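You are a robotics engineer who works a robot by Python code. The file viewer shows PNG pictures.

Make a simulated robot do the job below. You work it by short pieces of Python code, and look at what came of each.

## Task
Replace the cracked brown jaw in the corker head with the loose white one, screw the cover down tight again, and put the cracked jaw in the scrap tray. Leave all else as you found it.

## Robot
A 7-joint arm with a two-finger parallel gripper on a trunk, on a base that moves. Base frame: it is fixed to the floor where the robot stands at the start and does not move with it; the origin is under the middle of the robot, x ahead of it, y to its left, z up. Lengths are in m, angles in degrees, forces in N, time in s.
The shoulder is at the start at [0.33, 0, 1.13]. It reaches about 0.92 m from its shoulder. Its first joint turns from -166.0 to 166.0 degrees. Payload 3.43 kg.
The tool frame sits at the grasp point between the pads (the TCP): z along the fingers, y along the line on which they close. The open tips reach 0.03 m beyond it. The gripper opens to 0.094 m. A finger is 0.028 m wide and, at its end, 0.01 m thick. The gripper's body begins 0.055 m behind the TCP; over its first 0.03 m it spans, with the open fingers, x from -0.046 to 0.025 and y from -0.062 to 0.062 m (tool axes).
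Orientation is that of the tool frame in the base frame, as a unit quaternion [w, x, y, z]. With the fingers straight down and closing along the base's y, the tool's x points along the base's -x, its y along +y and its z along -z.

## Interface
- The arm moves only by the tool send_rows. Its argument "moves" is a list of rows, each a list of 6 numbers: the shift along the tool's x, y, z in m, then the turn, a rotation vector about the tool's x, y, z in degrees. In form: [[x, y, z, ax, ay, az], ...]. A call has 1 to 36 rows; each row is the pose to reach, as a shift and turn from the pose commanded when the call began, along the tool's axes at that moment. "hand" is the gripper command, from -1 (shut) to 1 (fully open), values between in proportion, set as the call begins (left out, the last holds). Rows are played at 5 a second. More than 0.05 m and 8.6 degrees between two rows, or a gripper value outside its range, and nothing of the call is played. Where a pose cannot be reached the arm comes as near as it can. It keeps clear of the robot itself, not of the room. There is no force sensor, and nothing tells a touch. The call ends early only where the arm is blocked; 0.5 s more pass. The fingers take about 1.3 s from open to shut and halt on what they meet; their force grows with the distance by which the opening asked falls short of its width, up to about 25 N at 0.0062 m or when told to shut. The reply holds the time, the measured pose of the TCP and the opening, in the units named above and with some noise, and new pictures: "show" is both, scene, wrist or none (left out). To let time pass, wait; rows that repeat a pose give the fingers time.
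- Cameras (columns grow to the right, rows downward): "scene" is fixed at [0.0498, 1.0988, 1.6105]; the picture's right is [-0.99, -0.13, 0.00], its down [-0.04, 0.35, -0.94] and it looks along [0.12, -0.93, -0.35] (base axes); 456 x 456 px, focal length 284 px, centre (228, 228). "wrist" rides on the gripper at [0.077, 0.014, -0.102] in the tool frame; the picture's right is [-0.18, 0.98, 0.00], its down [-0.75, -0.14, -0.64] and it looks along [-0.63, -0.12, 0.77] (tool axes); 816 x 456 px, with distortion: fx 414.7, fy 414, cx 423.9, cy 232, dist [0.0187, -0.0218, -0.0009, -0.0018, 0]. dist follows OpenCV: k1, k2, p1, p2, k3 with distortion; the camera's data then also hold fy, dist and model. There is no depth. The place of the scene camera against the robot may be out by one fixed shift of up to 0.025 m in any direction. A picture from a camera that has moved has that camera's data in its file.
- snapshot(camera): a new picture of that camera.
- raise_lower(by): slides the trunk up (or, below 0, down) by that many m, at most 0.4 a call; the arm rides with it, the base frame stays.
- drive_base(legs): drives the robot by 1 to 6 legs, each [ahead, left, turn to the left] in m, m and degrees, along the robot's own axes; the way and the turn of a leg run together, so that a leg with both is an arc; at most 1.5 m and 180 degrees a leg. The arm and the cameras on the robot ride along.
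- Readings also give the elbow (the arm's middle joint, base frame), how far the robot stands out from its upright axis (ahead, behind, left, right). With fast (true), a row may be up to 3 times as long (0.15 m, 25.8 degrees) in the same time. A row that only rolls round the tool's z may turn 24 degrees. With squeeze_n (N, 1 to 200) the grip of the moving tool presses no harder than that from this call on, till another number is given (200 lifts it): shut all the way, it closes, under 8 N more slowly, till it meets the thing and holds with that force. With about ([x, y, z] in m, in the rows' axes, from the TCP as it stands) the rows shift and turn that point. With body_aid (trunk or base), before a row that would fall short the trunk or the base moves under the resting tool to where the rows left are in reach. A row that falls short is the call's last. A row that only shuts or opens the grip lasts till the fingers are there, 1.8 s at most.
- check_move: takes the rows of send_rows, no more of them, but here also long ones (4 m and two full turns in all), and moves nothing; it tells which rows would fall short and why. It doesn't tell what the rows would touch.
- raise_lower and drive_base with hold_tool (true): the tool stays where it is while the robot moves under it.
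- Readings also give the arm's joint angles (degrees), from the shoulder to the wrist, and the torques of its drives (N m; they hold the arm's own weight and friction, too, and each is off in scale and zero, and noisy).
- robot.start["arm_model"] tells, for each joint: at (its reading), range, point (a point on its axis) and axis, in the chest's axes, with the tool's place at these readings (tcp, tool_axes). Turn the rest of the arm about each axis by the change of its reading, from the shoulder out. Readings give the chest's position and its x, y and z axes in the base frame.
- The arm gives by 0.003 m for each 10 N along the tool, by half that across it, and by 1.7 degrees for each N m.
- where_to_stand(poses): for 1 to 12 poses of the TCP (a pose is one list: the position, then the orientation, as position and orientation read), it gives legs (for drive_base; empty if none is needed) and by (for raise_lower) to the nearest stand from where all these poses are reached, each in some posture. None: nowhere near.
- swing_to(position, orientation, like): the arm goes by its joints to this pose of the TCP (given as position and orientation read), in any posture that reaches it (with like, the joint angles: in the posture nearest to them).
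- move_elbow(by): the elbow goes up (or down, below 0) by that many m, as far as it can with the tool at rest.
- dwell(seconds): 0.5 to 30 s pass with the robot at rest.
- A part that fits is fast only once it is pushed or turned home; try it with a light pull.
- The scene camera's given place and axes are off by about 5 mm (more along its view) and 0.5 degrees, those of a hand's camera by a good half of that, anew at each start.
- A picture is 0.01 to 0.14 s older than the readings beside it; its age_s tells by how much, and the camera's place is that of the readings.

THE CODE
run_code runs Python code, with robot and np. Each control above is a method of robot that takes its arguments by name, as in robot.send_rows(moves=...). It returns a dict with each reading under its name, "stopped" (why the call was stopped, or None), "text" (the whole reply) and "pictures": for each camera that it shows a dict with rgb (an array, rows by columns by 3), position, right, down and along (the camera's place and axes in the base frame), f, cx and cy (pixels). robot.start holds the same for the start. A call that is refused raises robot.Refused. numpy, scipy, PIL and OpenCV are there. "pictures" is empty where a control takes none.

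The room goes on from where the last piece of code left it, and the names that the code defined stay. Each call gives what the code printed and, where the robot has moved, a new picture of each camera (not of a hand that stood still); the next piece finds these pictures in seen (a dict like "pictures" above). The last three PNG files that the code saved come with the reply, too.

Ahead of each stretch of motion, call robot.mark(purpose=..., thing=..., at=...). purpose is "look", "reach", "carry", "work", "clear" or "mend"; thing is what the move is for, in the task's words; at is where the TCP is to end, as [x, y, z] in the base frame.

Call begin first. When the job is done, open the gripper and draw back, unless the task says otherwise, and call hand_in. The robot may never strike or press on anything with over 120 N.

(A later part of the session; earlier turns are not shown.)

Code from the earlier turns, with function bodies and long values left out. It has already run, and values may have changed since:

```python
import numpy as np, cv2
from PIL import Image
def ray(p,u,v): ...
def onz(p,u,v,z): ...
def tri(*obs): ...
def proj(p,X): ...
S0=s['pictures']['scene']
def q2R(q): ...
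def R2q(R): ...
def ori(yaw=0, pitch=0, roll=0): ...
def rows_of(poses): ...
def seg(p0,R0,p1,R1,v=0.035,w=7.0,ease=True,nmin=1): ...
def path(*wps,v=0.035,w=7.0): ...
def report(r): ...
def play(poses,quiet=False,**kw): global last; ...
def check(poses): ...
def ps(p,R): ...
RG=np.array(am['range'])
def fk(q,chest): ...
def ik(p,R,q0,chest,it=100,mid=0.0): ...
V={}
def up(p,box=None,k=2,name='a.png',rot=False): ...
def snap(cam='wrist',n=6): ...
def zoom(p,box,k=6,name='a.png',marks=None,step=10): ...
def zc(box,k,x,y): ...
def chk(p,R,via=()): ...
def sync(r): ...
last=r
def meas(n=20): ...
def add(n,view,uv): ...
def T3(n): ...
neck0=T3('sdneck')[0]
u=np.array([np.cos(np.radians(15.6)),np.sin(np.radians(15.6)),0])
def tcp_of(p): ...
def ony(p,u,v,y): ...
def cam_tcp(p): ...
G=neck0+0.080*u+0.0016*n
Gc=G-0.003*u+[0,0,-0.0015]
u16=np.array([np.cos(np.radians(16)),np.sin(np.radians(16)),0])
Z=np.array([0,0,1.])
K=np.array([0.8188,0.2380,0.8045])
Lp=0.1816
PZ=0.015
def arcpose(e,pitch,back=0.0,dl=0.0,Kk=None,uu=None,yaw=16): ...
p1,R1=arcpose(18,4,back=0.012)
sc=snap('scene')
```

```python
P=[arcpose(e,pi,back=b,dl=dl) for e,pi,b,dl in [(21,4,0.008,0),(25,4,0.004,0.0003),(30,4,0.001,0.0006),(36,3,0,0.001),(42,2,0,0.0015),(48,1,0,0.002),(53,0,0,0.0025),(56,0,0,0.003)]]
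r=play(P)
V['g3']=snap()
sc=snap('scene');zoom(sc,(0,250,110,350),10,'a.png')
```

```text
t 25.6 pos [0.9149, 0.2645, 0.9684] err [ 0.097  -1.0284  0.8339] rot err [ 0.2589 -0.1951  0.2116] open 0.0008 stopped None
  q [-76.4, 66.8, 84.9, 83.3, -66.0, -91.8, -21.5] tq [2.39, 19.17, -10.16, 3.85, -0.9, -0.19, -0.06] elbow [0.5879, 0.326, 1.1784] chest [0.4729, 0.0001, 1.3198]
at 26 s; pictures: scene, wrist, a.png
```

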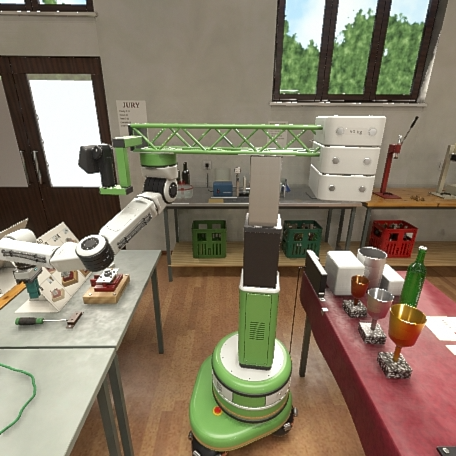

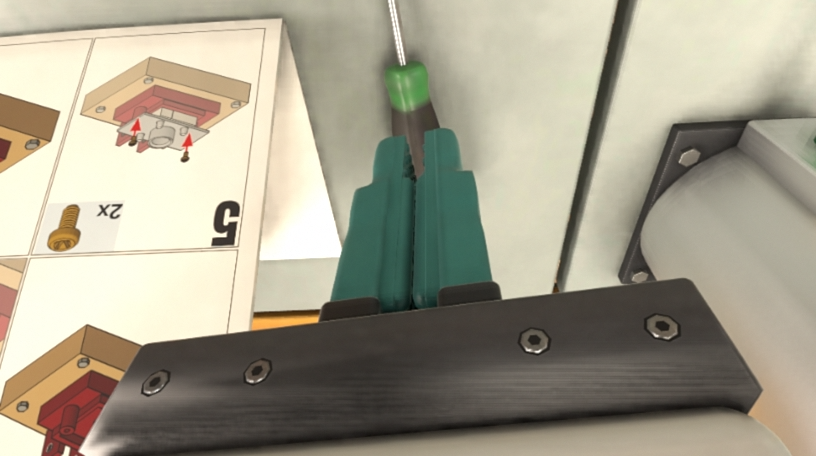

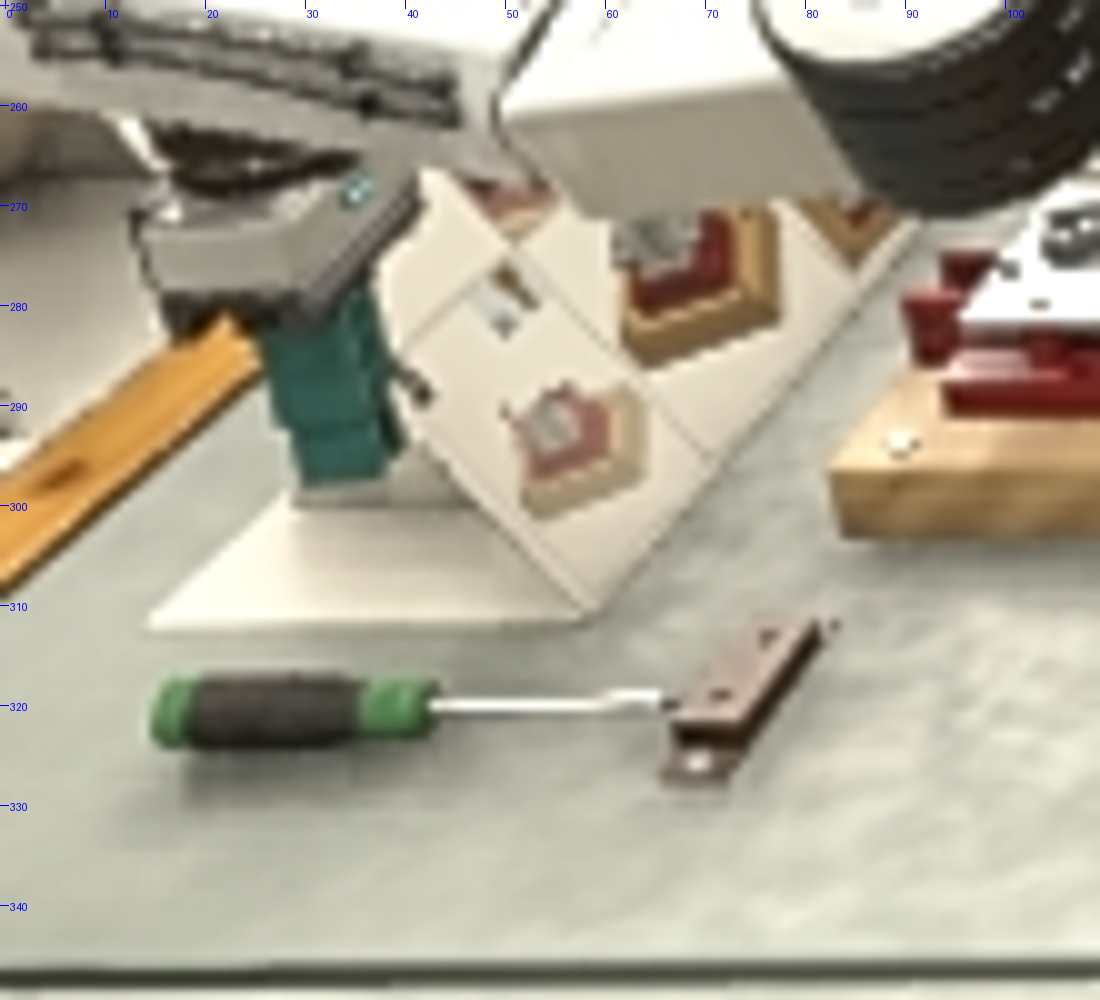

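```python
g=V['g3'];zoom(g,(360,0,480,260),5,'a.png')
def simpath(poses,q0,chest,mid=0.03):
    q=np.array(q0,float);out=[]
    for p,R in poses:
        q,e,pts=ik(np.array(p),R,q,chest,15,mid);out.append((q.copy(),e,pts[3],pts[5]))
    return out
chest=np.array(last['chest position'])
for yE in (0.22,0.12):
    xE=0.5543+(0.3413-yE)*0.16
    E0=np.array([xE+0.03,yE,0.836])
    P=path((E0+[0.05,0,0.1],ori(-172)),(E0,ori(-172)),(E0+[-0.02,0,0.04],ori(-172,-20)),(E0+[-0.04,0,-0.012],ori(-172,-86)),(E0+[-0.04,0,0.12],ori(-172,-86)),([0.76,0.048,1.1],ori(-172,0)))
    o=simpath(P,last['joint angles'],chest)
    for i in range(0,len(P),6): print(i,P[i][0].round(2),o[i][0].round(0),round(o[i][1],4),o[i][2].round(2),o[i][3].round(2))
    print()
```

```text
0 [0.91 0.26 0.97] [-77.  67.  86.  84. -67. -91. -24.] 0.0 [0.59 0.33 1.18] [0.91 0.26 1.17]
6 [0.87 0.26 0.96] [-84.  68.  91.  92. -68. -90. -55.] 0.0 [0.55 0.34 1.18] [0.87 0.26 1.17]
12 [0.81 0.25 0.95] [-93.  67.  95. 103. -67. -90. -96.] 0.0 [0.49 0.34 1.17] [0.81 0.25 1.16]
18 [0.75 0.24 0.95] [-104.   64.   99.  113.  -63.  -93. -137.] 0.0 [0.43 0.33 1.15] [0.75 0.24 1.15]
24 [0.69 0.23 0.94] [-117.   56.  100.  122.  -56. -100. -168.] 0.0 [0.37 0.29 1.11] [0.69 0.23 1.15]
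30 [0.65 0.22 0.94] [-135.   36.   97.  129.  -41. -115. -172.] 0.0122 [0.35 0.18 1.02] [0.65 0.22 1.14]
36 [0.59 0.22 0.86] [-156.   51.  122.  126.  -43.  -83. -168.] 0.0 [0.23 0.14 1.07] [0.56 0.22 1.06]
42 [0.58 0.22 0.86] [-164.   68.  138.  121.  -63.  -30. -150.] 0.001 [0.16 0.12 1.15] [0.45 0.2  1.02]
48 [0.57 0.22 0.83] [-145.   72.  147.   97.  -42.   45. -172.] 0.1312 [0.21 0.22 1.18] [0.4  0.25 0.91]
54 [0.56 0.22 0.94] [-147.   82.  147.  110.  -45.   49. -172.] 0.1037 [0.18 0.22 1.24] [0.39 0.23 0.98]
60 [0.62 0.17 1.  ] [-163.   80.  144.  136.  -72.   -3. -147.] 0.0 [0.14 0.13 1.22] [0.44 0.15 1.09]
66 [0.71 0.09 1.06] [-126.   14.   84.  147.  -34. -115. -172.] 0.0844 [0.45 0.09 0.96] [0.66 0.12 1.22]

0 [0.91 0.26 0.97] [-77.  67.  86.  84. -67. -92. -25.] 0.0 [0.59 0.33 1.18] [0.91 0.26 1.17]
6 [0.87 0.24 0.96] [-83.  68.  91.  94. -68. -90. -58.] 0.0 [0.55 0.33 1.18] [0.87 0.24 1.17]
12 [0.82 0.21 0.95] [ -89.   67.   96.  107.  -66.  -91. -103.] 0.0 [0.51 0.34 1.17] [0.82 0.21 1.16]
18 [0.76 0.17 0.95] [ -98.   62.  100.  119.  -61.  -95. -148.] 0.0 [0.47 0.33 1.14] [0.76 0.17 1.15]
24 [0.71 0.14 0.94] [-116.   40.   99.  131.  -44. -115. -172.] 0.0 [0.41 0.23 1.03] [0.71 0.14 1.15]
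30 [0.67 0.12 0.94] [-143.   25.  113.  140.  -28. -115. -172.] 0.0777 [0.38 0.11 0.98] [0.67 0.12 1.14]
36 [0.61 0.12 0.86] [-164.   45.  138.  137.  -30.  -89. -172.] 0.0237 [0.24 0.09 1.04] [0.58 0.11 1.06]
42 [0.59 0.12 0.86] [-164.   66.  147.  133.  -34.  -33. -172.] 0.0325 [0.16 0.11 1.14] [0.47 0.11 1.02]
48 [0.58 0.12 0.83] [-161.   68.  147.  108.  -29.   34. -172.] 0.1674 [0.17 0.13 1.15] [0.4  0.18 0.91]
54 [0.58 0.12 0.94] [-162.   76.  147.  122.  -32.   37. -172.] 0.1317 [0.14 0.13 1.2 ] [0.39 0.16 0.98]
60 [0.63 0.1  1.  ] [-164.   74.  147.  146.  -39.  -14. -171.] 0.051 [0.14 0.12 1.19] [0.46 0.08 1.09]
66 [0.71 0.07 1.06] [-143.    8.  106.  147.  -25. -115. -172.] 0.0946 [0.46 0.05 0.95] [0.67 0.1  1.2 ]
at 26 s; pictures: a.png
```

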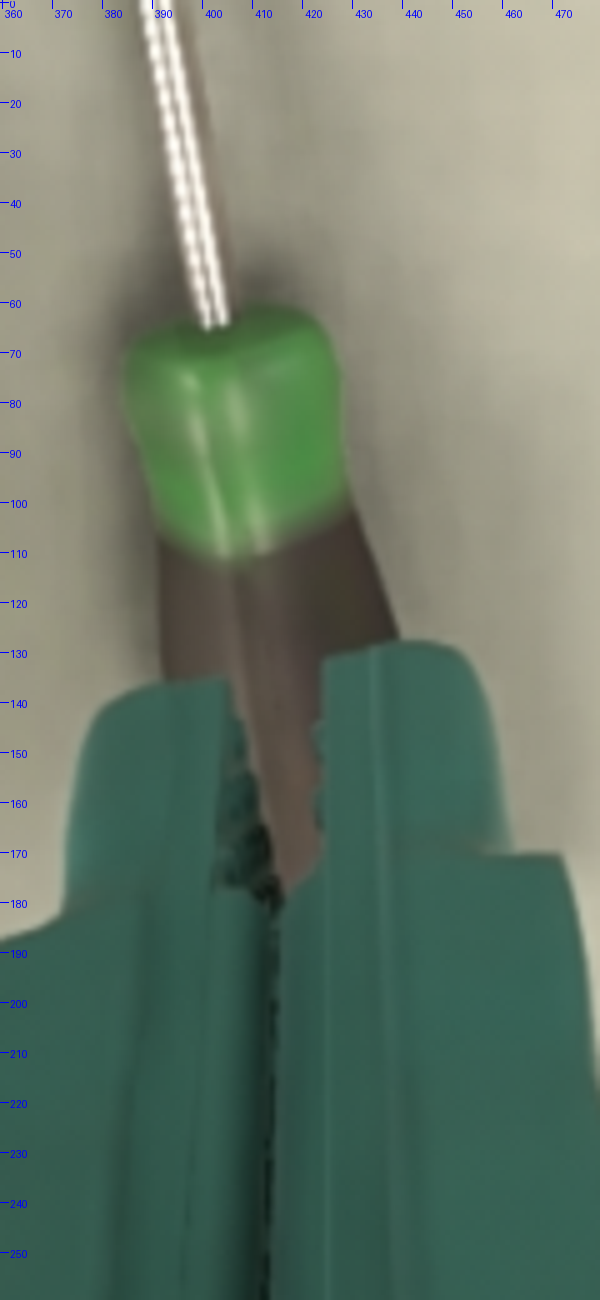

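```python
ims=[]
for v,box in (('sd2',(300,100,560,300)),('g2',(300,100,560,300)),('g3',(300,100,560,300))):
    p=dict(V[v]);p['rgb']=np.clip((p['rgb']/255.)**0.6*255,0,255).astype(np.uint8)
    zoom(p,box,6,v+'.png')
```

```text
at 26 s; pictures: sd2.png, g2.png, g3.png
```

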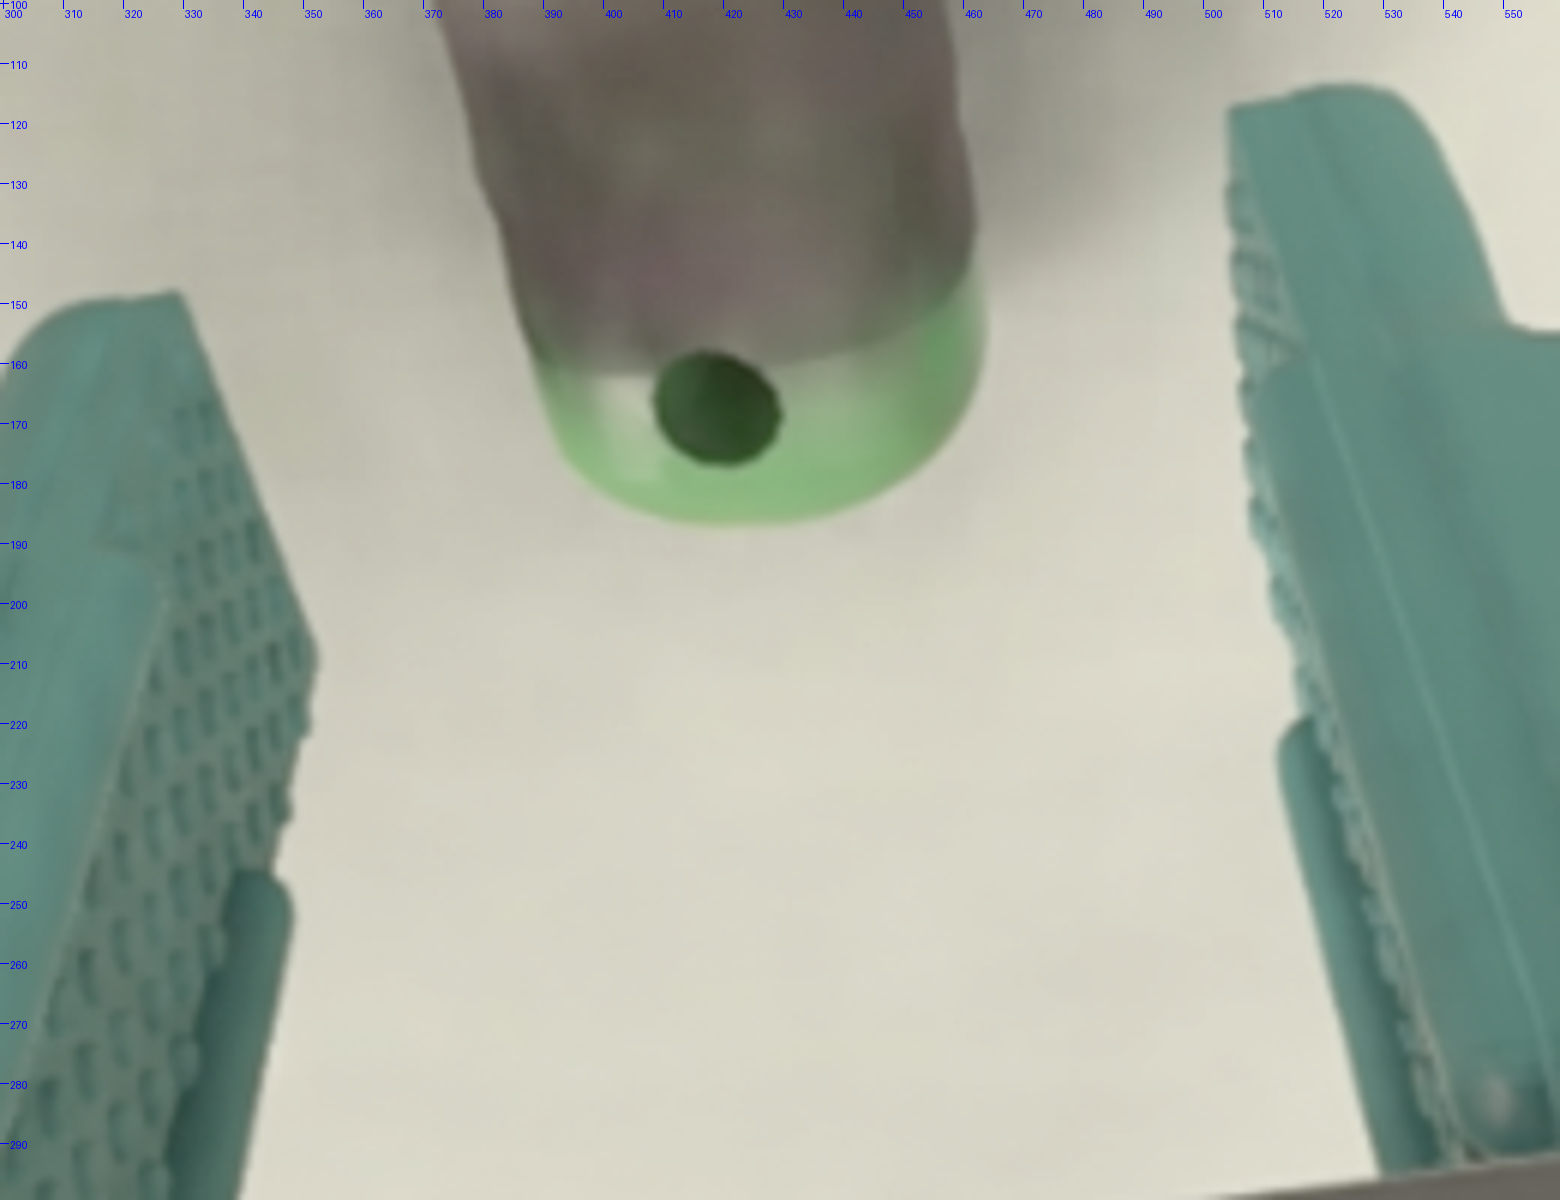

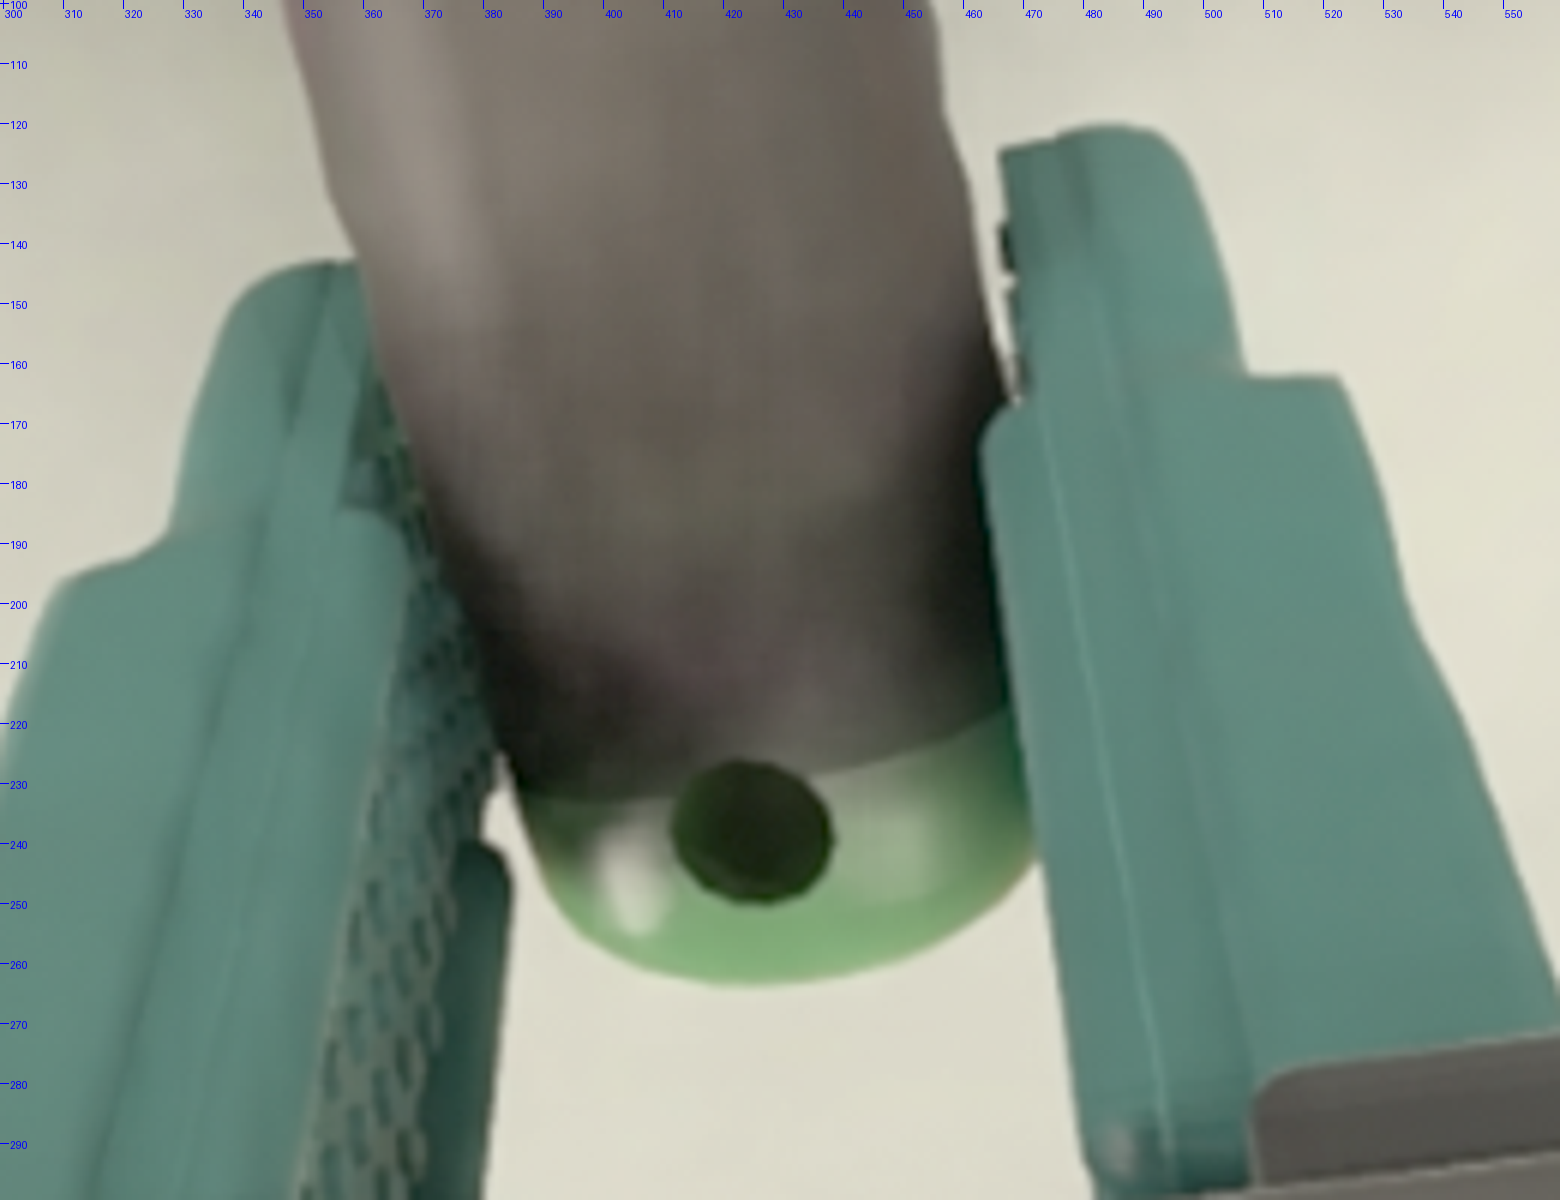

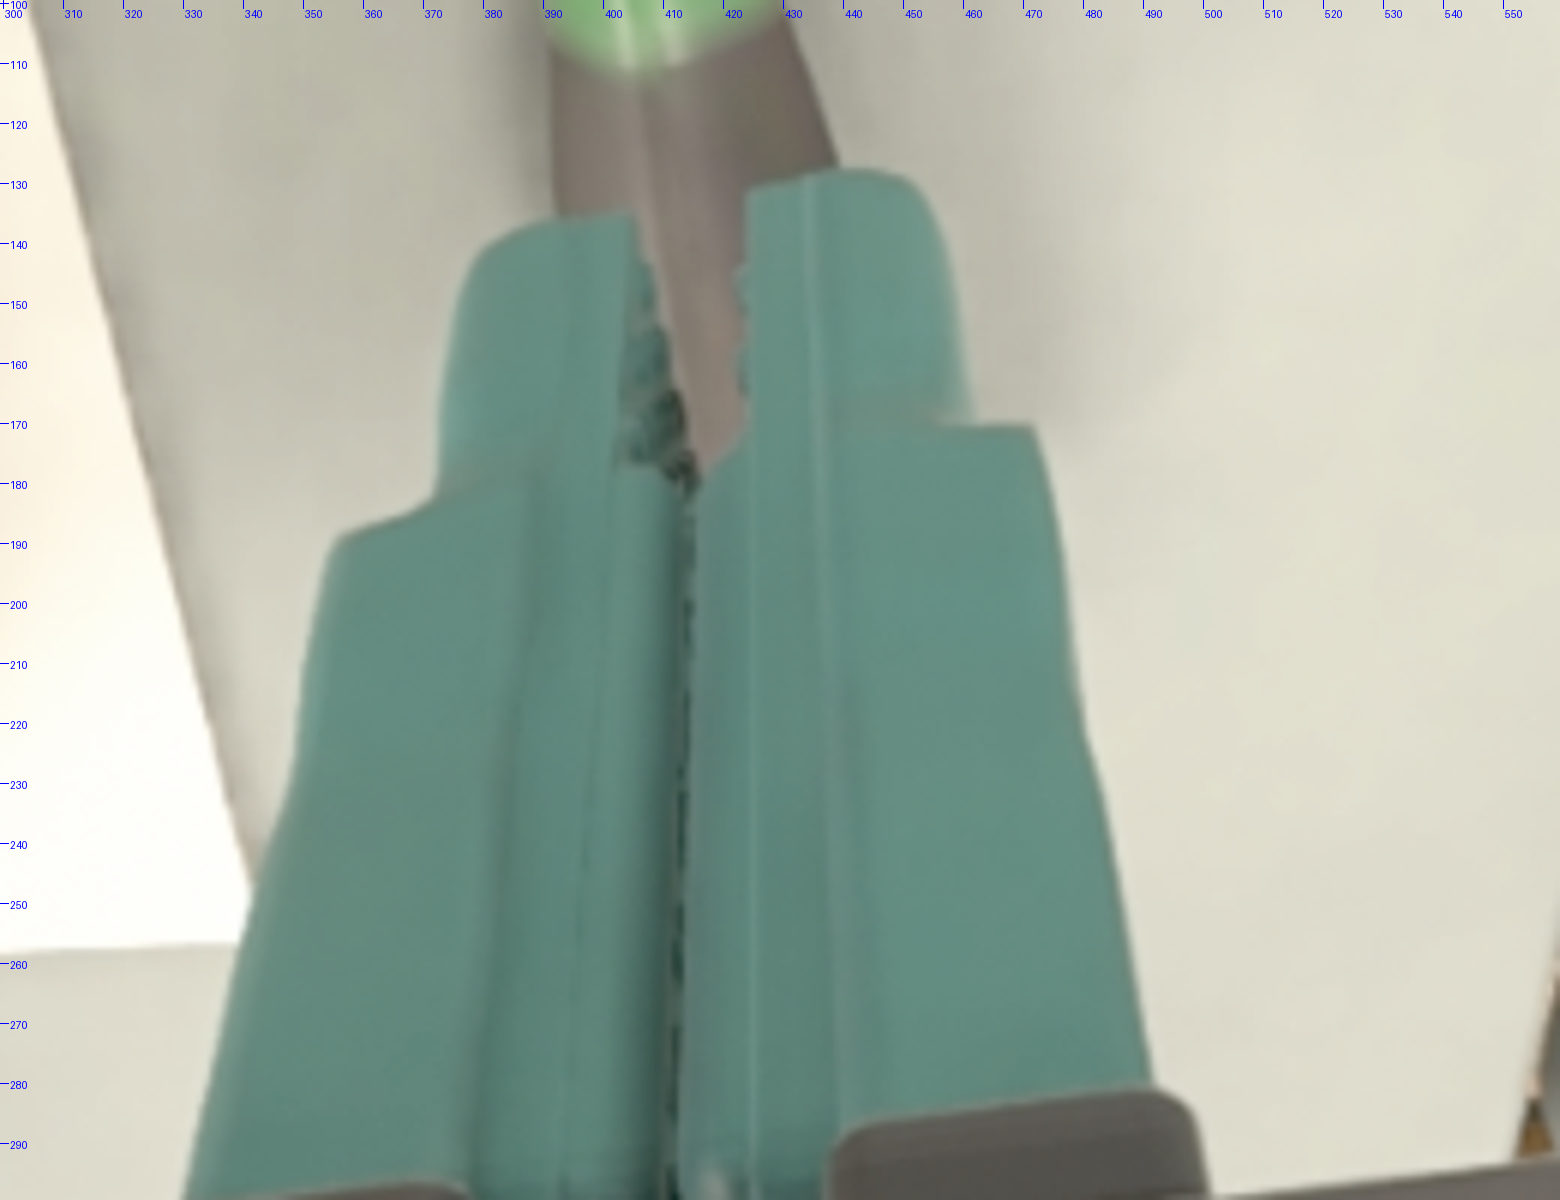

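```python
def chkp(wps,off=(0,0,0)):
    r=robot.check_move(moves=rows_of([(np.array(p)-off,R) for p,R in wps]));return r['text'][:330]
def edge_x(y): return 0.5543+(0.3413-y)*0.16
for off in [(0,0,0),(-0.1,0,0)]:
  for yE in (0.27,0.15,-0.2):
    xE=edge_x(yE);E0=np.array([xE+0.04,yE,0.836])
    wps=[([0.97,0.29,0.836],ori(16)),([0.9,0.27,0.92],ori(10)),([0.76,0.25,0.95],ori(-80)),(E0+[0,0,0.08],ori(-172)),(E0,ori(-172)),(E0+[-0.03,0,0.04],ori(-172,-30)),(E0+[-0.09,0,0.0],ori(-172,-86)),(E0+[-0.03,0,-0.012],ori(-172,-86)),(E0+[-0.03,0,0.1],ori(-172,-80)),(E0+[0.02,0,0.22],ori(-172,-30)),([0.76,0.048,1.12],ori(-172,0))]
    if off[0]: wps=wps[1:]
    print(off,yE,chkp(wps,np.array(off)))
    P=path(*wps);o=simpath(P,last['joint angles'],chest+off)
    for i in range(20,len(P),7): print('  ',i,P[i][0].round(2),o[i][0].round(0),round(o[i][1],4),o[i][2].round(2),o[i][3].round(2))
```

```text
(0, 0, 0) 0.27 would fall short: row 7, 8, 9, 10, 11 (row 7: the arm would meet the robot's body; short by 0.067 m and 74.0 degrees; another posture of the arm reaches the last pose; with body_aid the robot looks for a place from which the rows are in reach)
   20 [0.8  0.26 0.94] [-93.  72. 102. 102. -70. -82.  39.] 0.0 [0.49 0.35 1.2 ] [0.8  0.26 1.15]
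   27 [0.75 0.25 0.95] [-99.  77. 107. 110. -72. -79.  68.] 0.0 [0.45 0.36 1.23] [0.75 0.25 1.15]
   34 [0.69 0.26 0.93] [-108.   82.  115.  116.  -71.  -72.  109.] 0.0 [0.39 0.36 1.25] [0.69 0.26 1.14]
   41 [0.62 0.27 0.92] [-114.   90.  125.  120.  -71.  -60.  153.] 0.0 [0.35 0.35 1.3 ] [0.62 0.27 1.12]
   48 [0.6  0.27 0.85] [-112.   90.  139.  116.  -57.  -39.  153.] 0.0 [0.35 0.35 1.29] [0.57 0.27 1.05]
   55 [0.56 0.27 0.87] [-137.   89.  143.  124.   -1.   -9.  122.] 0.0 [0.22 0.27 1.28] [0.42 0.25 1.01]
   62 [0.52 0.27 0.84] [-164.   63.  139.   91.    1.   51.  143.] 0.0063 [0.17 0.11 1.13] [0.32 0.24 0.85]
   69 [0.58 0.27 0.94] [-164.   73.  134.  118.    5.   26.  131.] 0.0033 [0.15 0.12 1.19] [0.38 0.24 0.97]
   76 [0.62 0.27 1.04] [-124.  118.  129.  143.  -18.  -17.  104.] 0.0 [0.31 0.3  1.47] [0.49 0.25 1.2 ]
   83 [0.69 0.16 1.09] [-102.  114.  107.  144.  -77.  -51.  126.] 0.0 [0.44 0.34 1.46] [0.64 0.15 1.29]
(0, 0, 0) 0.15 would fall short: row 6, 7, 8, 9, 10, 11 (row 6: joint 1, 7 at its end (1 is at the shoulder); short by 0.01 m and 5.0 degrees; another posture of the arm reaches the last pose; with body_aid the robot looks for a place from which the rows are in reach)
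   20 [0.8  0.26 0.94] [-93.  72. 102. 102. -70. -82.  39.] 0.0 [0.49 0.35 1.2 ] [0.8  0.26 1.15]
   27 [0.76 0.25 0.95] [-99.  77. 107. 111. -72. -79.  68.] 0.0 [0.45 0.36 1.23] [0.76 0.25 1.15]
   34 [0.7  0.2  0.93] [-102.   82.  116.  122.  -68.  -73.   97.] 0.0 [0.43 0.36 1.25] [0.7  0.2  1.14]
   41 [0.64 0.16 0.92] [-99.  89. 129. 133. -60. -63. 124.] 0.0 [0.44 0.37 1.29] [0.64 0.16 1.12]
   48 [0.62 0.15 0.85] [-99.  84. 142. 131. -37. -54. 118.] 0.0 [0.44 0.37 1.25] [0.58 0.15 1.05]
   55 [0.58 0.15 0.87] [-142.   81.  147.  139.    9.  -27.  124.] 0.0477 [0.2  0.24 1.23] [0.45 0.15 1.02]
   62 [0.53 0.15 0.84] [-164.   65.  147.  101.   -8.   46.  163.] 0.0816 [0.17 0.11 1.14] [0.36 0.18 0.87]
   69 [0.59 0.15 0.94] [-164.   74.  147.  127.  -12.   21.  161.] 0.0312 [0.14 0.12 1.18] [0.41 0.14 0.98]
   76 [0.64 0.15 1.04] [-137.   91.  119.  147.  -38.  -47.  137.] 0.1036 [0.22 0.28 1.31] [0.51 0.19 1.17]
   83 [0.75 0.06 1.11] [-78.  95.  92. 137. -88. -83. 113.] 0.0 [0.59 0.35 1.35] [0.73 0.06 1.32]
(0, 0, 0) -0.2 would fall short: row 4, 5, 6, 7, 8, 9, 10, 11 (row 4: joint 6, 7 at its end (1 is at the shoulder); short by 0.122 m and 71.0 degrees; another posture of the arm reaches the last pose; with body_aid the robot looks for a place from which the rows are in reach)
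   20 [0.8  0.26 0.94] [-93.  72. 102. 102. -70. -82.  39.] 0.0 [0.49 0.35 1.2 ] [0.8  0.26 1.15]
   27 [0.76 0.23 0.95] [-98.  77. 107. 112. -71. -80.  65.] 0.0 [0.46 0.36 1.23] [0.76 0.23 1.15]
   34 [0.72 0.04 0.93] [-76.  76. 116. 130. -62. -80.  62.] 0.0 [0.59 0.34 1.21] [0.72 0.04 1.14]
   41 [ 0.69 -0.16  0.92] [-30.  71. 115. 126. -60. -83.  62.] 0.0 [0.79 0.14 1.18] [ 0.69 -0.16  1.12]
   48 [ 0.67 -0.2   0.85] [-18.  66. 122. 120. -45. -83.  58.] 0.0 [0.8  0.07 1.15] [ 0.64 -0.2   1.05]
   55 [ 0.64 -0.2   0.87] [  17.   67.  131.  122.  -33. -115.   18.] 0.0 [ 0.78 -0.12  1.15] [ 0.49 -0.22  1.01]
   62 [ 0.59 -0.2   0.84] [  70.   63.  147.   84.  -73. -115.  -13.] 0.0493 [ 0.56 -0.3   1.12] [ 0.37 -0.24  0.86]
   69 [ 0.65 -0.2   0.94] [  57.   80.  147.  109.  -70. -115.  -16.] 0.0485 [ 0.65 -0.31  1.22] [ 0.43 -0.24  0.99]
   76 [ 0.69 -0.2   1.04] [ 17. 106. 125. 138. -64. -92.  13.] 0.0 [ 0.81 -0.14  1.41] [ 0.57 -0.22  1.2 ]
   83 [ 0.73 -0.08  1.09] [-42. 103. 100. 145. -74. -79.  67.] 0.0 [0.77 0.22 1.4 ] [ 0.68 -0.08  1.29]
(-0.1, 0, 0) 0.27 would fall short: row 6, 7, 8, 9, 10 (row 6: joint 1, 3 at its end (1 is at the shoulder); short by 0.029 m and 30.0 degrees; another posture of the arm reaches the last pose; with body_aid the robot looks for a place from which the rows are in reach)
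   20 [0.75 0.25 0.95] [-86.  72.  99.  95. -71. -83.  75.] 0.0 [0.44 0.35 1.2 ] [0.75 0.25 1.15]
   27 [0.68 0.26 0.93] [-96.  77. 108. 104. -72. -77. 116.] 0.0 [0.37 0.36 1.22] [0.68 0.26 1.14]
   34 [0.61 0.27 0.92] [-103.   83.  117.  110.  -73.  -67.  156.] 0.0 [0.33 0.36 1.26] [0.61 0.27 1.12]
   41 [0.59 0.27 0.86] [-107.   84.  130.  112.  -57.  -43.  152.] 0.0 [0.29 0.36 1.25] [0.54 0.26 1.05]
   48 [0.55 0.27 0.86] [-131.   79.  137.  122.    1.  -14.  120.] 0.0 [0.15 0.29 1.22] [0.4  0.25 0.99]
   55 [0.53 0.27 0.83] [-163.   52.  135.   98.   14.   35.  135.] 0.0 [0.12 0.11 1.07] [0.33 0.24 0.85]
   62 [0.58 0.27 0.94] [-151.   68.  130.  126.   15.    4.  118.] 0.0 [0.09 0.19 1.16] [0.38 0.24 0.99]
   69 [0.62 0.27 1.05] [-101.  121.  127.  135.  -38.  -21.  103.] 0.0 [0.34 0.33 1.49] [0.51 0.25 1.22]
   76 [0.71 0.13 1.1 ] [-83. 104. 101. 127. -85. -66. 127.] 0.0 [0.46 0.35 1.4 ] [0.67 0.13 1.3 ]
(-0.1, 0, 0) 0.15 would fall short: row 3, 6, 7, 8, 9, 10 (row 3: joint 6, 7 at its end (1 is at the shoulder); short by 0.01 m and 15.0 degrees; another posture of the arm reaches the last pose; with body_aid the robot looks for a place from which the rows are in reach)
   20 [0.75 0.24 0.95] [-85.  72.  99.  96. -71. -84.  74.] 0.0 [0.44 0.35 1.2 ] [0.75 0.24 1.15]
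   27 [0.69 0.2  0.93] [-90.  76. 109. 110. -70. -78. 104.] 0.0 [0.41 0.36 1.22] [0.69 0.2  1.14]
   34 [0.63 0.15 0.92] [-89.  83. 120. 121. -67. -69. 130.] 0.0 [0.41 0.36 1.25] [0.63 0.15 1.12]
   41 [0.61 0.15 0.86] [-93.  80. 132. 126. -40. -56. 120.] 0.0 [0.38 0.36 1.23] [0.56 0.14 1.05]
   48 [0.57 0.15 0.86] [-124.   74.  147.  137.   21.  -40.  105.] 0.02 [0.19 0.3  1.19] [0.42 0.13 0.99]
   55 [0.55 0.15 0.83] [-164.   54.  147.  105.   -6.   31.  162.] 0.0475 [0.11 0.1  1.08] [0.36 0.15 0.86]
   62 [0.6  0.15 0.94] [-160.   62.  144.  136.   10.   -6.  138.] 0.0 [0.09 0.13 1.12] [0.4  0.12 0.99]
   69 [0.64 0.15 1.05] [-104.   92.  108.  147.  -46.  -61.  117.] 0.0044 [0.32 0.37 1.32] [0.53 0.14 1.22]
   76 [0.76 0.05 1.12] [-64.  93.  92. 114. -92. -87. 122.] 0.0 [0.57 0.32 1.34] [0.76 0.05 1.32]
(-0.1, 0, 0) -0.2 would fall short: row 3, 4, 5, 6, 7, 8, 9, 10 (row 3: joint 6, 7 at its end (1 is at the shoulder); short by 0.106 m and 62.0 degrees; another posture of the arm reaches the last pose; with body_aid the robot looks for a place from which the rows are in reach)
   20 [0.75 0.21 0.95] [-83.  72.  99.  98. -71. -84.  69.] 0.0 [0.45 0.34 1.2 ] [0.75 0.21 1.15]
   27 [0.72 0.01 0.93] [-63.  72. 108. 115. -66. -82.  73.] 0.0 [0.56 0.3  1.2 ] [0.72 0.01 1.14]
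   34 [ 0.68 -0.18  0.92] [-29.  71. 108. 111. -66. -81.  83.] 0.0 [0.69 0.14 1.19] [ 0.68 -0.18  1.12]
   41 [ 0.67 -0.2   0.86] [-23.  66. 115. 113. -43. -83.  71.] 0.0 [0.69 0.1  1.16] [ 0.61 -0.21  1.05]
   48 [ 0.63 -0.2   0.86] [  -2.   64.  128.  119.  -14. -115.   42.] 0.0 [ 0.7  -0.02  1.13] [ 0.47 -0.22  0.99]
   55 [ 0.61 -0.2   0.83] [  49.   65.  147.   87.  -50. -115.   -2.] 0.0705 [ 0.57 -0.26  1.14] [ 0.38 -0.26  0.86]
   62 [ 0.65 -0.2   0.94] [  37.   85.  147.  114.  -50. -115.    0.] 0.0303 [ 0.66 -0.24  1.26] [ 0.45 -0.24  1.  ]
   69 [ 0.7  -0.2   1.05] [ -8. 104. 113. 129. -60. -86.  46.] 0.0 [0.74 0.02 1.4 ] [ 0.58 -0.22  1.22]
   76 [ 0.74 -0.05  1.1 ] [-52.  96.  96. 126. -80. -80.  97.] 0.0 [0.63 0.27 1.36] [ 0.7  -0.05  1.3 ]
at 26 s; pictures: scene, wrist
```

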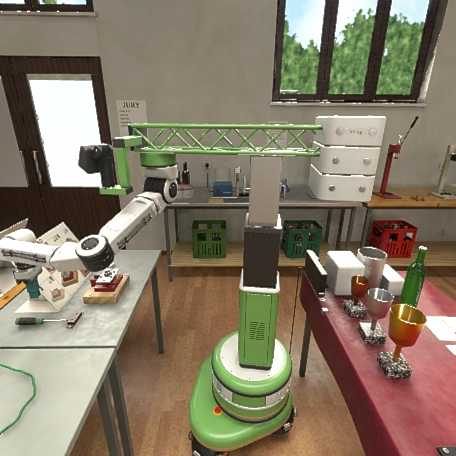

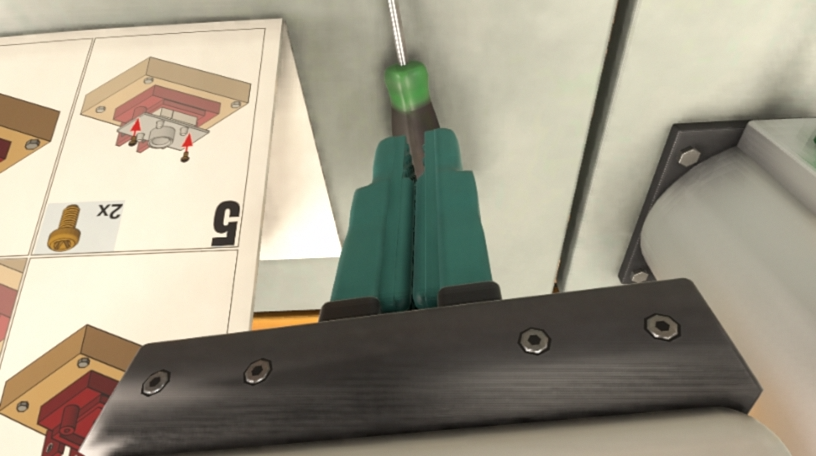

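```python
def margin(q): return np.min(np.minimum(q-RG[:,0],RG[:,1]-q))
def best_post(p,R,chest,q0s):
    out=[]
    for q0 in q0s:
        q,e,pts=ik(np.array(p),R,q0,chest,80,0.15);q,e,pts=ik(np.array(p),R,q,chest,10,0)
        if e<1e-3: out.append((margin(q),q,pts))
    return sorted(out,key=lambda a:-a[0])
q0s=[[-140,70,130,110,0,20,120],[-120,50,100,110,-40,-50,120],[-130,40,90,100,60,40,60],[-130,40,90,100,-120,-40,-120]]
for off in [(0,0),(-0.1,0),(-0.1,-0.1),(0,-0.15)]:
  for cz in (1.32,1.2):
    for yE,psi in [(0.27,8),(0.27,-17),(0.42,8),(0.42,-17)]:
        ch=np.array([0.473+off[0],off[1],cz]);d=np.array([np.cos(np.radians(psi)),np.sin(np.radians(psi)),0])
        p=np.array([edge_x(yE),yE,0.822])-0.0*d
        b=best_post(p,ori(psi-180,-86),ch,q0s)
        print(off,cz,yE,psi,[(round(m),q.round(0).tolist(),pts[3].round(2).tolist()) for m,q,pts in b[:1]])
```

```text
(0, 0) 1.32 0.27 8 []
(0, 0) 1.32 0.27 -17 [(9, [-155.0, 55.0, 126.0, 84.0, 27.0, 66.0, 124.0], [0.22, 0.15, 1.09])]
(0, 0) 1.32 0.42 8 [(14, [-101.0, 11.0, -13.0, 52.0, -77.0, -101.0, -61.0], [0.44, 0.11, 0.96])]
(0, 0) 1.32 0.42 -17 [(21, [-133.0, 42.0, 79.0, 49.0, 51.0, 94.0, 113.0], [0.33, 0.21, 1.05])]
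(0, 0) 1.2 0.27 8 []
(0, 0) 1.2 0.27 -17 [(6, [-158.0, 69.0, 125.0, 107.0, 21.0, 56.0, 117.0], [0.17, 0.15, 1.05])]
(0, 0) 1.2 0.42 8 [(12, [-97.0, 7.0, -15.0, 78.0, -83.0, -103.0, -84.0], [0.45, 0.08, 0.84])]
(0, 0) 1.2 0.42 -17 [(16, [-148.0, 55.0, 96.0, 79.0, 36.0, 80.0, 101.0], [0.24, 0.19, 0.98])]
(-0.1, 0) 1.32 0.27 8 [(3, [-161.0, 48.0, 134.0, 96.0, 15.0, 33.0, 135.0], [0.14, 0.11, 1.05])]
(-0.1, 0) 1.32 0.27 -17 [(18, [-146.0, 49.0, 123.0, 87.0, 29.0, 55.0, 120.0], [0.17, 0.18, 1.06])]
(-0.1, 0) 1.32 0.42 8 [(28, [-86.0, 8.0, -11.0, 56.0, -85.0, -87.0, -64.0], [0.37, 0.09, 0.96])]
(-0.1, 0) 1.32 0.42 -17 [(31, [-126.0, 38.0, 77.0, 56.0, 53.0, 84.0, 109.0], [0.26, 0.21, 1.03])]
(-0.1, 0) 1.2 0.27 8 [(2, [-162.0, 60.0, 130.0, 121.0, 20.0, 19.0, 120.0], [0.09, 0.12, 0.99])]
(-0.1, 0) 1.2 0.27 -17 [(15, [-149.0, 63.0, 122.0, 110.0, 25.0, 43.0, 111.0], [0.11, 0.2, 1.02])]
(-0.1, 0) 1.2 0.42 8 [(27, [-86.0, 4.0, -10.0, 82.0, -85.0, -88.0, -86.0], [0.37, 0.06, 0.83])]
(-0.1, 0) 1.2 0.42 -17 [(24, [-140.0, 51.0, 94.0, 84.0, 40.0, 69.0, 96.0], [0.18, 0.21, 0.96])]
(-0.1, -0.1) 1.32 0.27 8 [(12, [-152.0, 44.0, 116.0, 85.0, 27.0, 40.0, 120.0], [0.17, 0.05, 1.04])]
(-0.1, -0.1) 1.32 0.27 -17 [(27, [-137.0, 39.0, 96.0, 70.0, 47.0, 72.0, 108.0], [0.23, 0.08, 1.03])]
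(-0.1, -0.1) 1.32 0.42 8 [(44, [-118.0, 31.0, 49.0, 53.0, 65.0, 71.0, 104.0], [0.3, 0.1, 1.01])]
(-0.1, -0.1) 1.32 0.42 -17 []
(-0.1, -0.1) 1.2 0.27 8 [(10, [-154.0, 58.0, 117.0, 108.0, 25.0, 26.0, 108.0], [0.11, 0.06, 0.99])]
(-0.1, -0.1) 1.2 0.27 -17 [(21, [-143.0, 55.0, 106.0, 94.0, 35.0, 57.0, 100.0], [0.15, 0.11, 0.98])]
(-0.1, -0.1) 1.2 0.42 8 [(36, [-114.0, 19.0, 28.0, 86.0, 87.0, 79.0, 76.0], [0.33, 0.05, 0.86])]
(-0.1, -0.1) 1.2 0.42 -17 [(29, [-118.0, 50.0, 68.0, 53.0, 47.0, 86.0, 98.0], [0.27, 0.18, 0.97])]
(0, -0.15) 1.32 0.27 8 [(17, [-97.0, 10.0, -13.0, 53.0, -79.0, -98.0, -62.0], [0.45, -0.05, 0.96])]
(0, -0.15) 1.32 0.27 -17 [(24, [-132.0, 41.0, 79.0, 51.0, 51.0, 91.0, 112.0], [0.34, 0.06, 1.04])]
(0, -0.15) 1.32 0.42 8 []
(0, -0.15) 1.32 0.42 -17 []
(0, -0.15) 1.2 0.27 8 [(15, [-94.0, 6.0, -14.0, 79.0, -84.0, -100.0, -85.0], [0.46, -0.07, 0.84])]
(0, -0.15) 1.2 0.27 -17 [(18, [-146.0, 54.0, 96.0, 81.0, 37.0, 77.0, 100.0], [0.25, 0.05, 0.98])]
(0, -0.15) 1.2 0.42 8 [(33, [-126.0, 35.0, 40.0, 66.0, 73.0, 82.0, 86.0], [0.35, 0.06, 0.91])]
(0, -0.15) 1.2 0.42 -17 []
at 26 s; pictures: none, as the robot has not moved
```

```python
for off in [(0,0,0),(-0.06,-0.06,0),(-0.1,-0.1,0)]:
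  for yE,psi in [(0.30,-17),(0.30,-24),(0.39,-17),(0.45,-17)]:
    d=np.array([np.cos(np.radians(psi)),np.sin(np.radians(psi)),0]);E0=np.array([edge_x(yE),yE,0.822]);Y=psi-180
    wps=[([0.9,0.27,0.92],ori(10)),([0.76,0.27,0.93],ori(-70)),([0.66,0.29,0.92],ori(-140)),(E0+0.02*d+[0,0,0.06],ori(Y)),(E0+0.02*d+[0,0,0.014],ori(Y)),(E0+0.01*d+[0,0,0.05],ori(Y,-15)),(E0-0.03*d+[0,0,0.05],ori(Y,-40)),(E0-0.05*d+[0,0,0.03],ori(Y,-65)),(E0-0.05*d+[0,0,0.004],ori(Y,-86)),(E0,ori(Y,-86)),(E0+[0,0,0.06],ori(Y,-84)),(E0+[0.03,0,0.17],ori(Y,-55)),(E0+[0.1,-0.05,0.27],ori(Y+10,-25)),([0.76,0.048,1.12],ori(Y+10,0))]
    print(off,yE,psi,chkp(wps,np.array(off)))
```

```text
(0, 0, 0) 0.3 -17 would fall short: row 13, 14 (row 13: the arm would meet the robot's body; short by 0.016 m and 4.0 degrees; another posture of the arm reaches the last pose; with body_aid the robot looks for a place from which the rows are in reach)
(0, 0, 0) 0.3 -24 would fall short: row 14 (row 14: joint 7 at its end (1 is at the shoulder); short by 0.2 m and 29.0 degrees; another posture of the arm reaches the last pose; with body_aid the robot looks for a place from which the rows are in reach)
(0, 0, 0) 0.39 -17 would fall short: row 14 (row 14: joint 6, 7 at its end (1 is at the shoulder); short by 0.207 m and 22.0 degrees; another posture of the arm reaches the last pose; with body_aid the robot looks for a place from which the rows are in reach)
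(0, 0, 0) 0.45 -17 would fall short: row 9, 10, 14 (row 9: joint 4 at its end (1 is at the shoulder); short by 0.012 m and 11.0 degrees; another posture of the arm reaches the last pose; with body_aid the robot looks for a place from which the rows are in reach)
(-0.06, -0.06, 0) 0.3 -17 would fall short: row 14 (row 14: joint 6, 7 at its end (1 is at the shoulder); short by 0.159 m and 24.0 degrees; another posture of the arm reaches the last pose; with body_aid the robot looks for a place from which the rows are in reach)
(-0.06, -0.06, 0) 0.3 -24 would fall short: row 14 (row 14: joint 6, 7 at its end (1 is at the shoulder); short by 0.136 m and 19.0 degrees; another posture of the arm reaches the last pose; with body_aid the robot looks for a place from which the rows are in reach)
(-0.06, -0.06, 0) 0.39 -17 would fall short: row 9, 14 (row 9: joint 4 at its end (1 is at the shoulder); short by 0.006 m and 5.0 degrees; another posture of the arm reaches the last pose; with body_aid the robot looks for a place from which the rows are in reach)
(-0.06, -0.06, 0) 0.45 -17 would fall short: row 9, 10, 11, 14 (row 9: joint 4 at its end (1 is at the shoulder); short by 0.024 m and 26.0 degrees; another posture of the arm reaches the last pose; with body_aid the robot looks for a place from which the rows are in reach)
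(-0.1, -0.1, 0) 0.3 -17 would fall short: row 14 (row 14: joint 6, 7 at its end (1 is at the shoulder); short by 0.133 m and 19.0 degrees; another posture of the arm reaches the last pose; with body_aid the robot looks for a place from which the rows are in reach)
(-0.1, -0.1, 0) 0.3 -24 would fall short: row 14 (row 14: joint 6, 7 at its end (1 is at the shoulder); short by 0.106 m and 16.0 degrees; another posture of the arm reaches the last pose; with body_aid the robot looks for a place from which the rows are in reach)
(-0.1, -0.1, 0) 0.39 -17 would fall short: row 9, 10, 11, 14 (row 9: joint 4 at its end (1 is at the shoulder); short by 0.016 m and 14.0 degrees; another posture of the arm reaches the last pose; with body_aid the robot looks for a place from which the rows are in reach)
(-0.1, -0.1, 0) 0.45 -17 would fall short: row 8, 9, 10, 11, 12, 14 (row 8: joint 4 at its end (1 is at the shoulder); short by 0.01 m and 10.0 degrees; another posture of the arm reaches the last pose; with body_aid the robot looks for a place from which the rows are in reach)
at 26 s; pictures: scene, wrist
```

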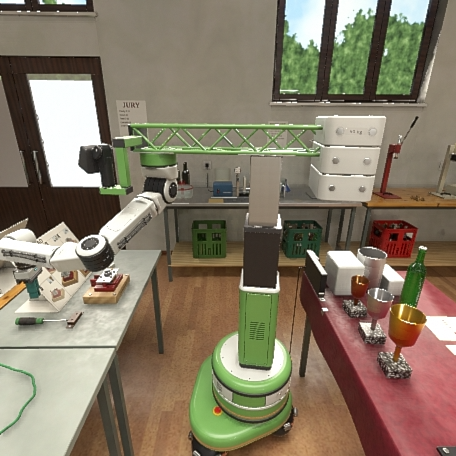

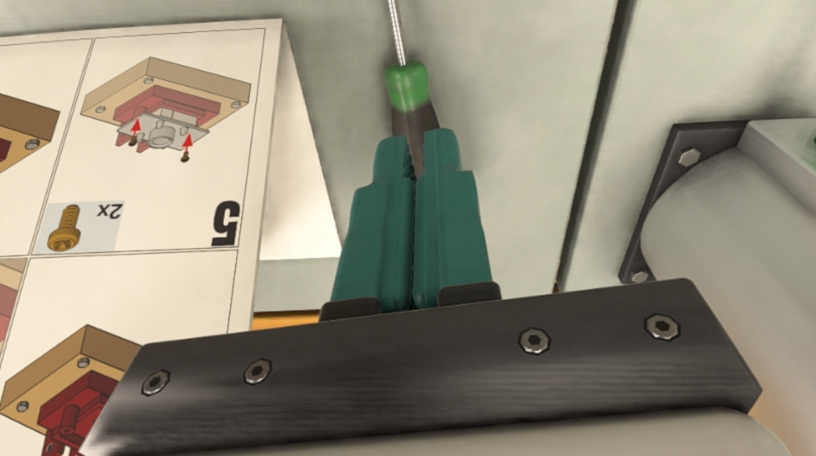

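```python
neck1=onz(g,*zc((360,0),5,218,322),0.8131);sh1=onz(g,*zc((360,0),5,162,5),0.811);print(neck1,sh1,np.degrees(np.arctan2(*(neck1-sh1)[[1,0]])))
G1=neck1+0.060*u16;G1[2]=0.835
robot.mark(purpose='mend',thing='screwdriver',at=[float(a) for a in G1])
r=play(path((G1+[-0.005,0,0.045],ori(16))),hand=0.25,squeeze_n=200)
V['sd3']=snap()
zoom(V['sd3'],(280,0,580,300),4,'a.png',proj(V['sd3'],[neck1,G1*[1,1,0]+[0,0,0.819]]))
```

```text
[0.9209 0.2547 0.8131] [0.8884 0.2464 0.811 ] 14.268258783970749
t 26.9 pos [0.9731, 0.2698, 0.8823] err [-0.505  -1.3887  2.3   ] rot err [0.0975 0.1294 0.325 ] open 0.0585 stopped None
  q [-64.4, 61.9, 82.9, 60.9, -62.0, -82.4, -12.7] tq [1.03, 20.59, -8.55, 4.4, -0.76, 0.02, -0.06] elbow [0.6482, 0.2827, 1.1484] chest [0.4728, 0.0001, 1.3198]
at 27 s; pictures: scene, wrist, a.png
```

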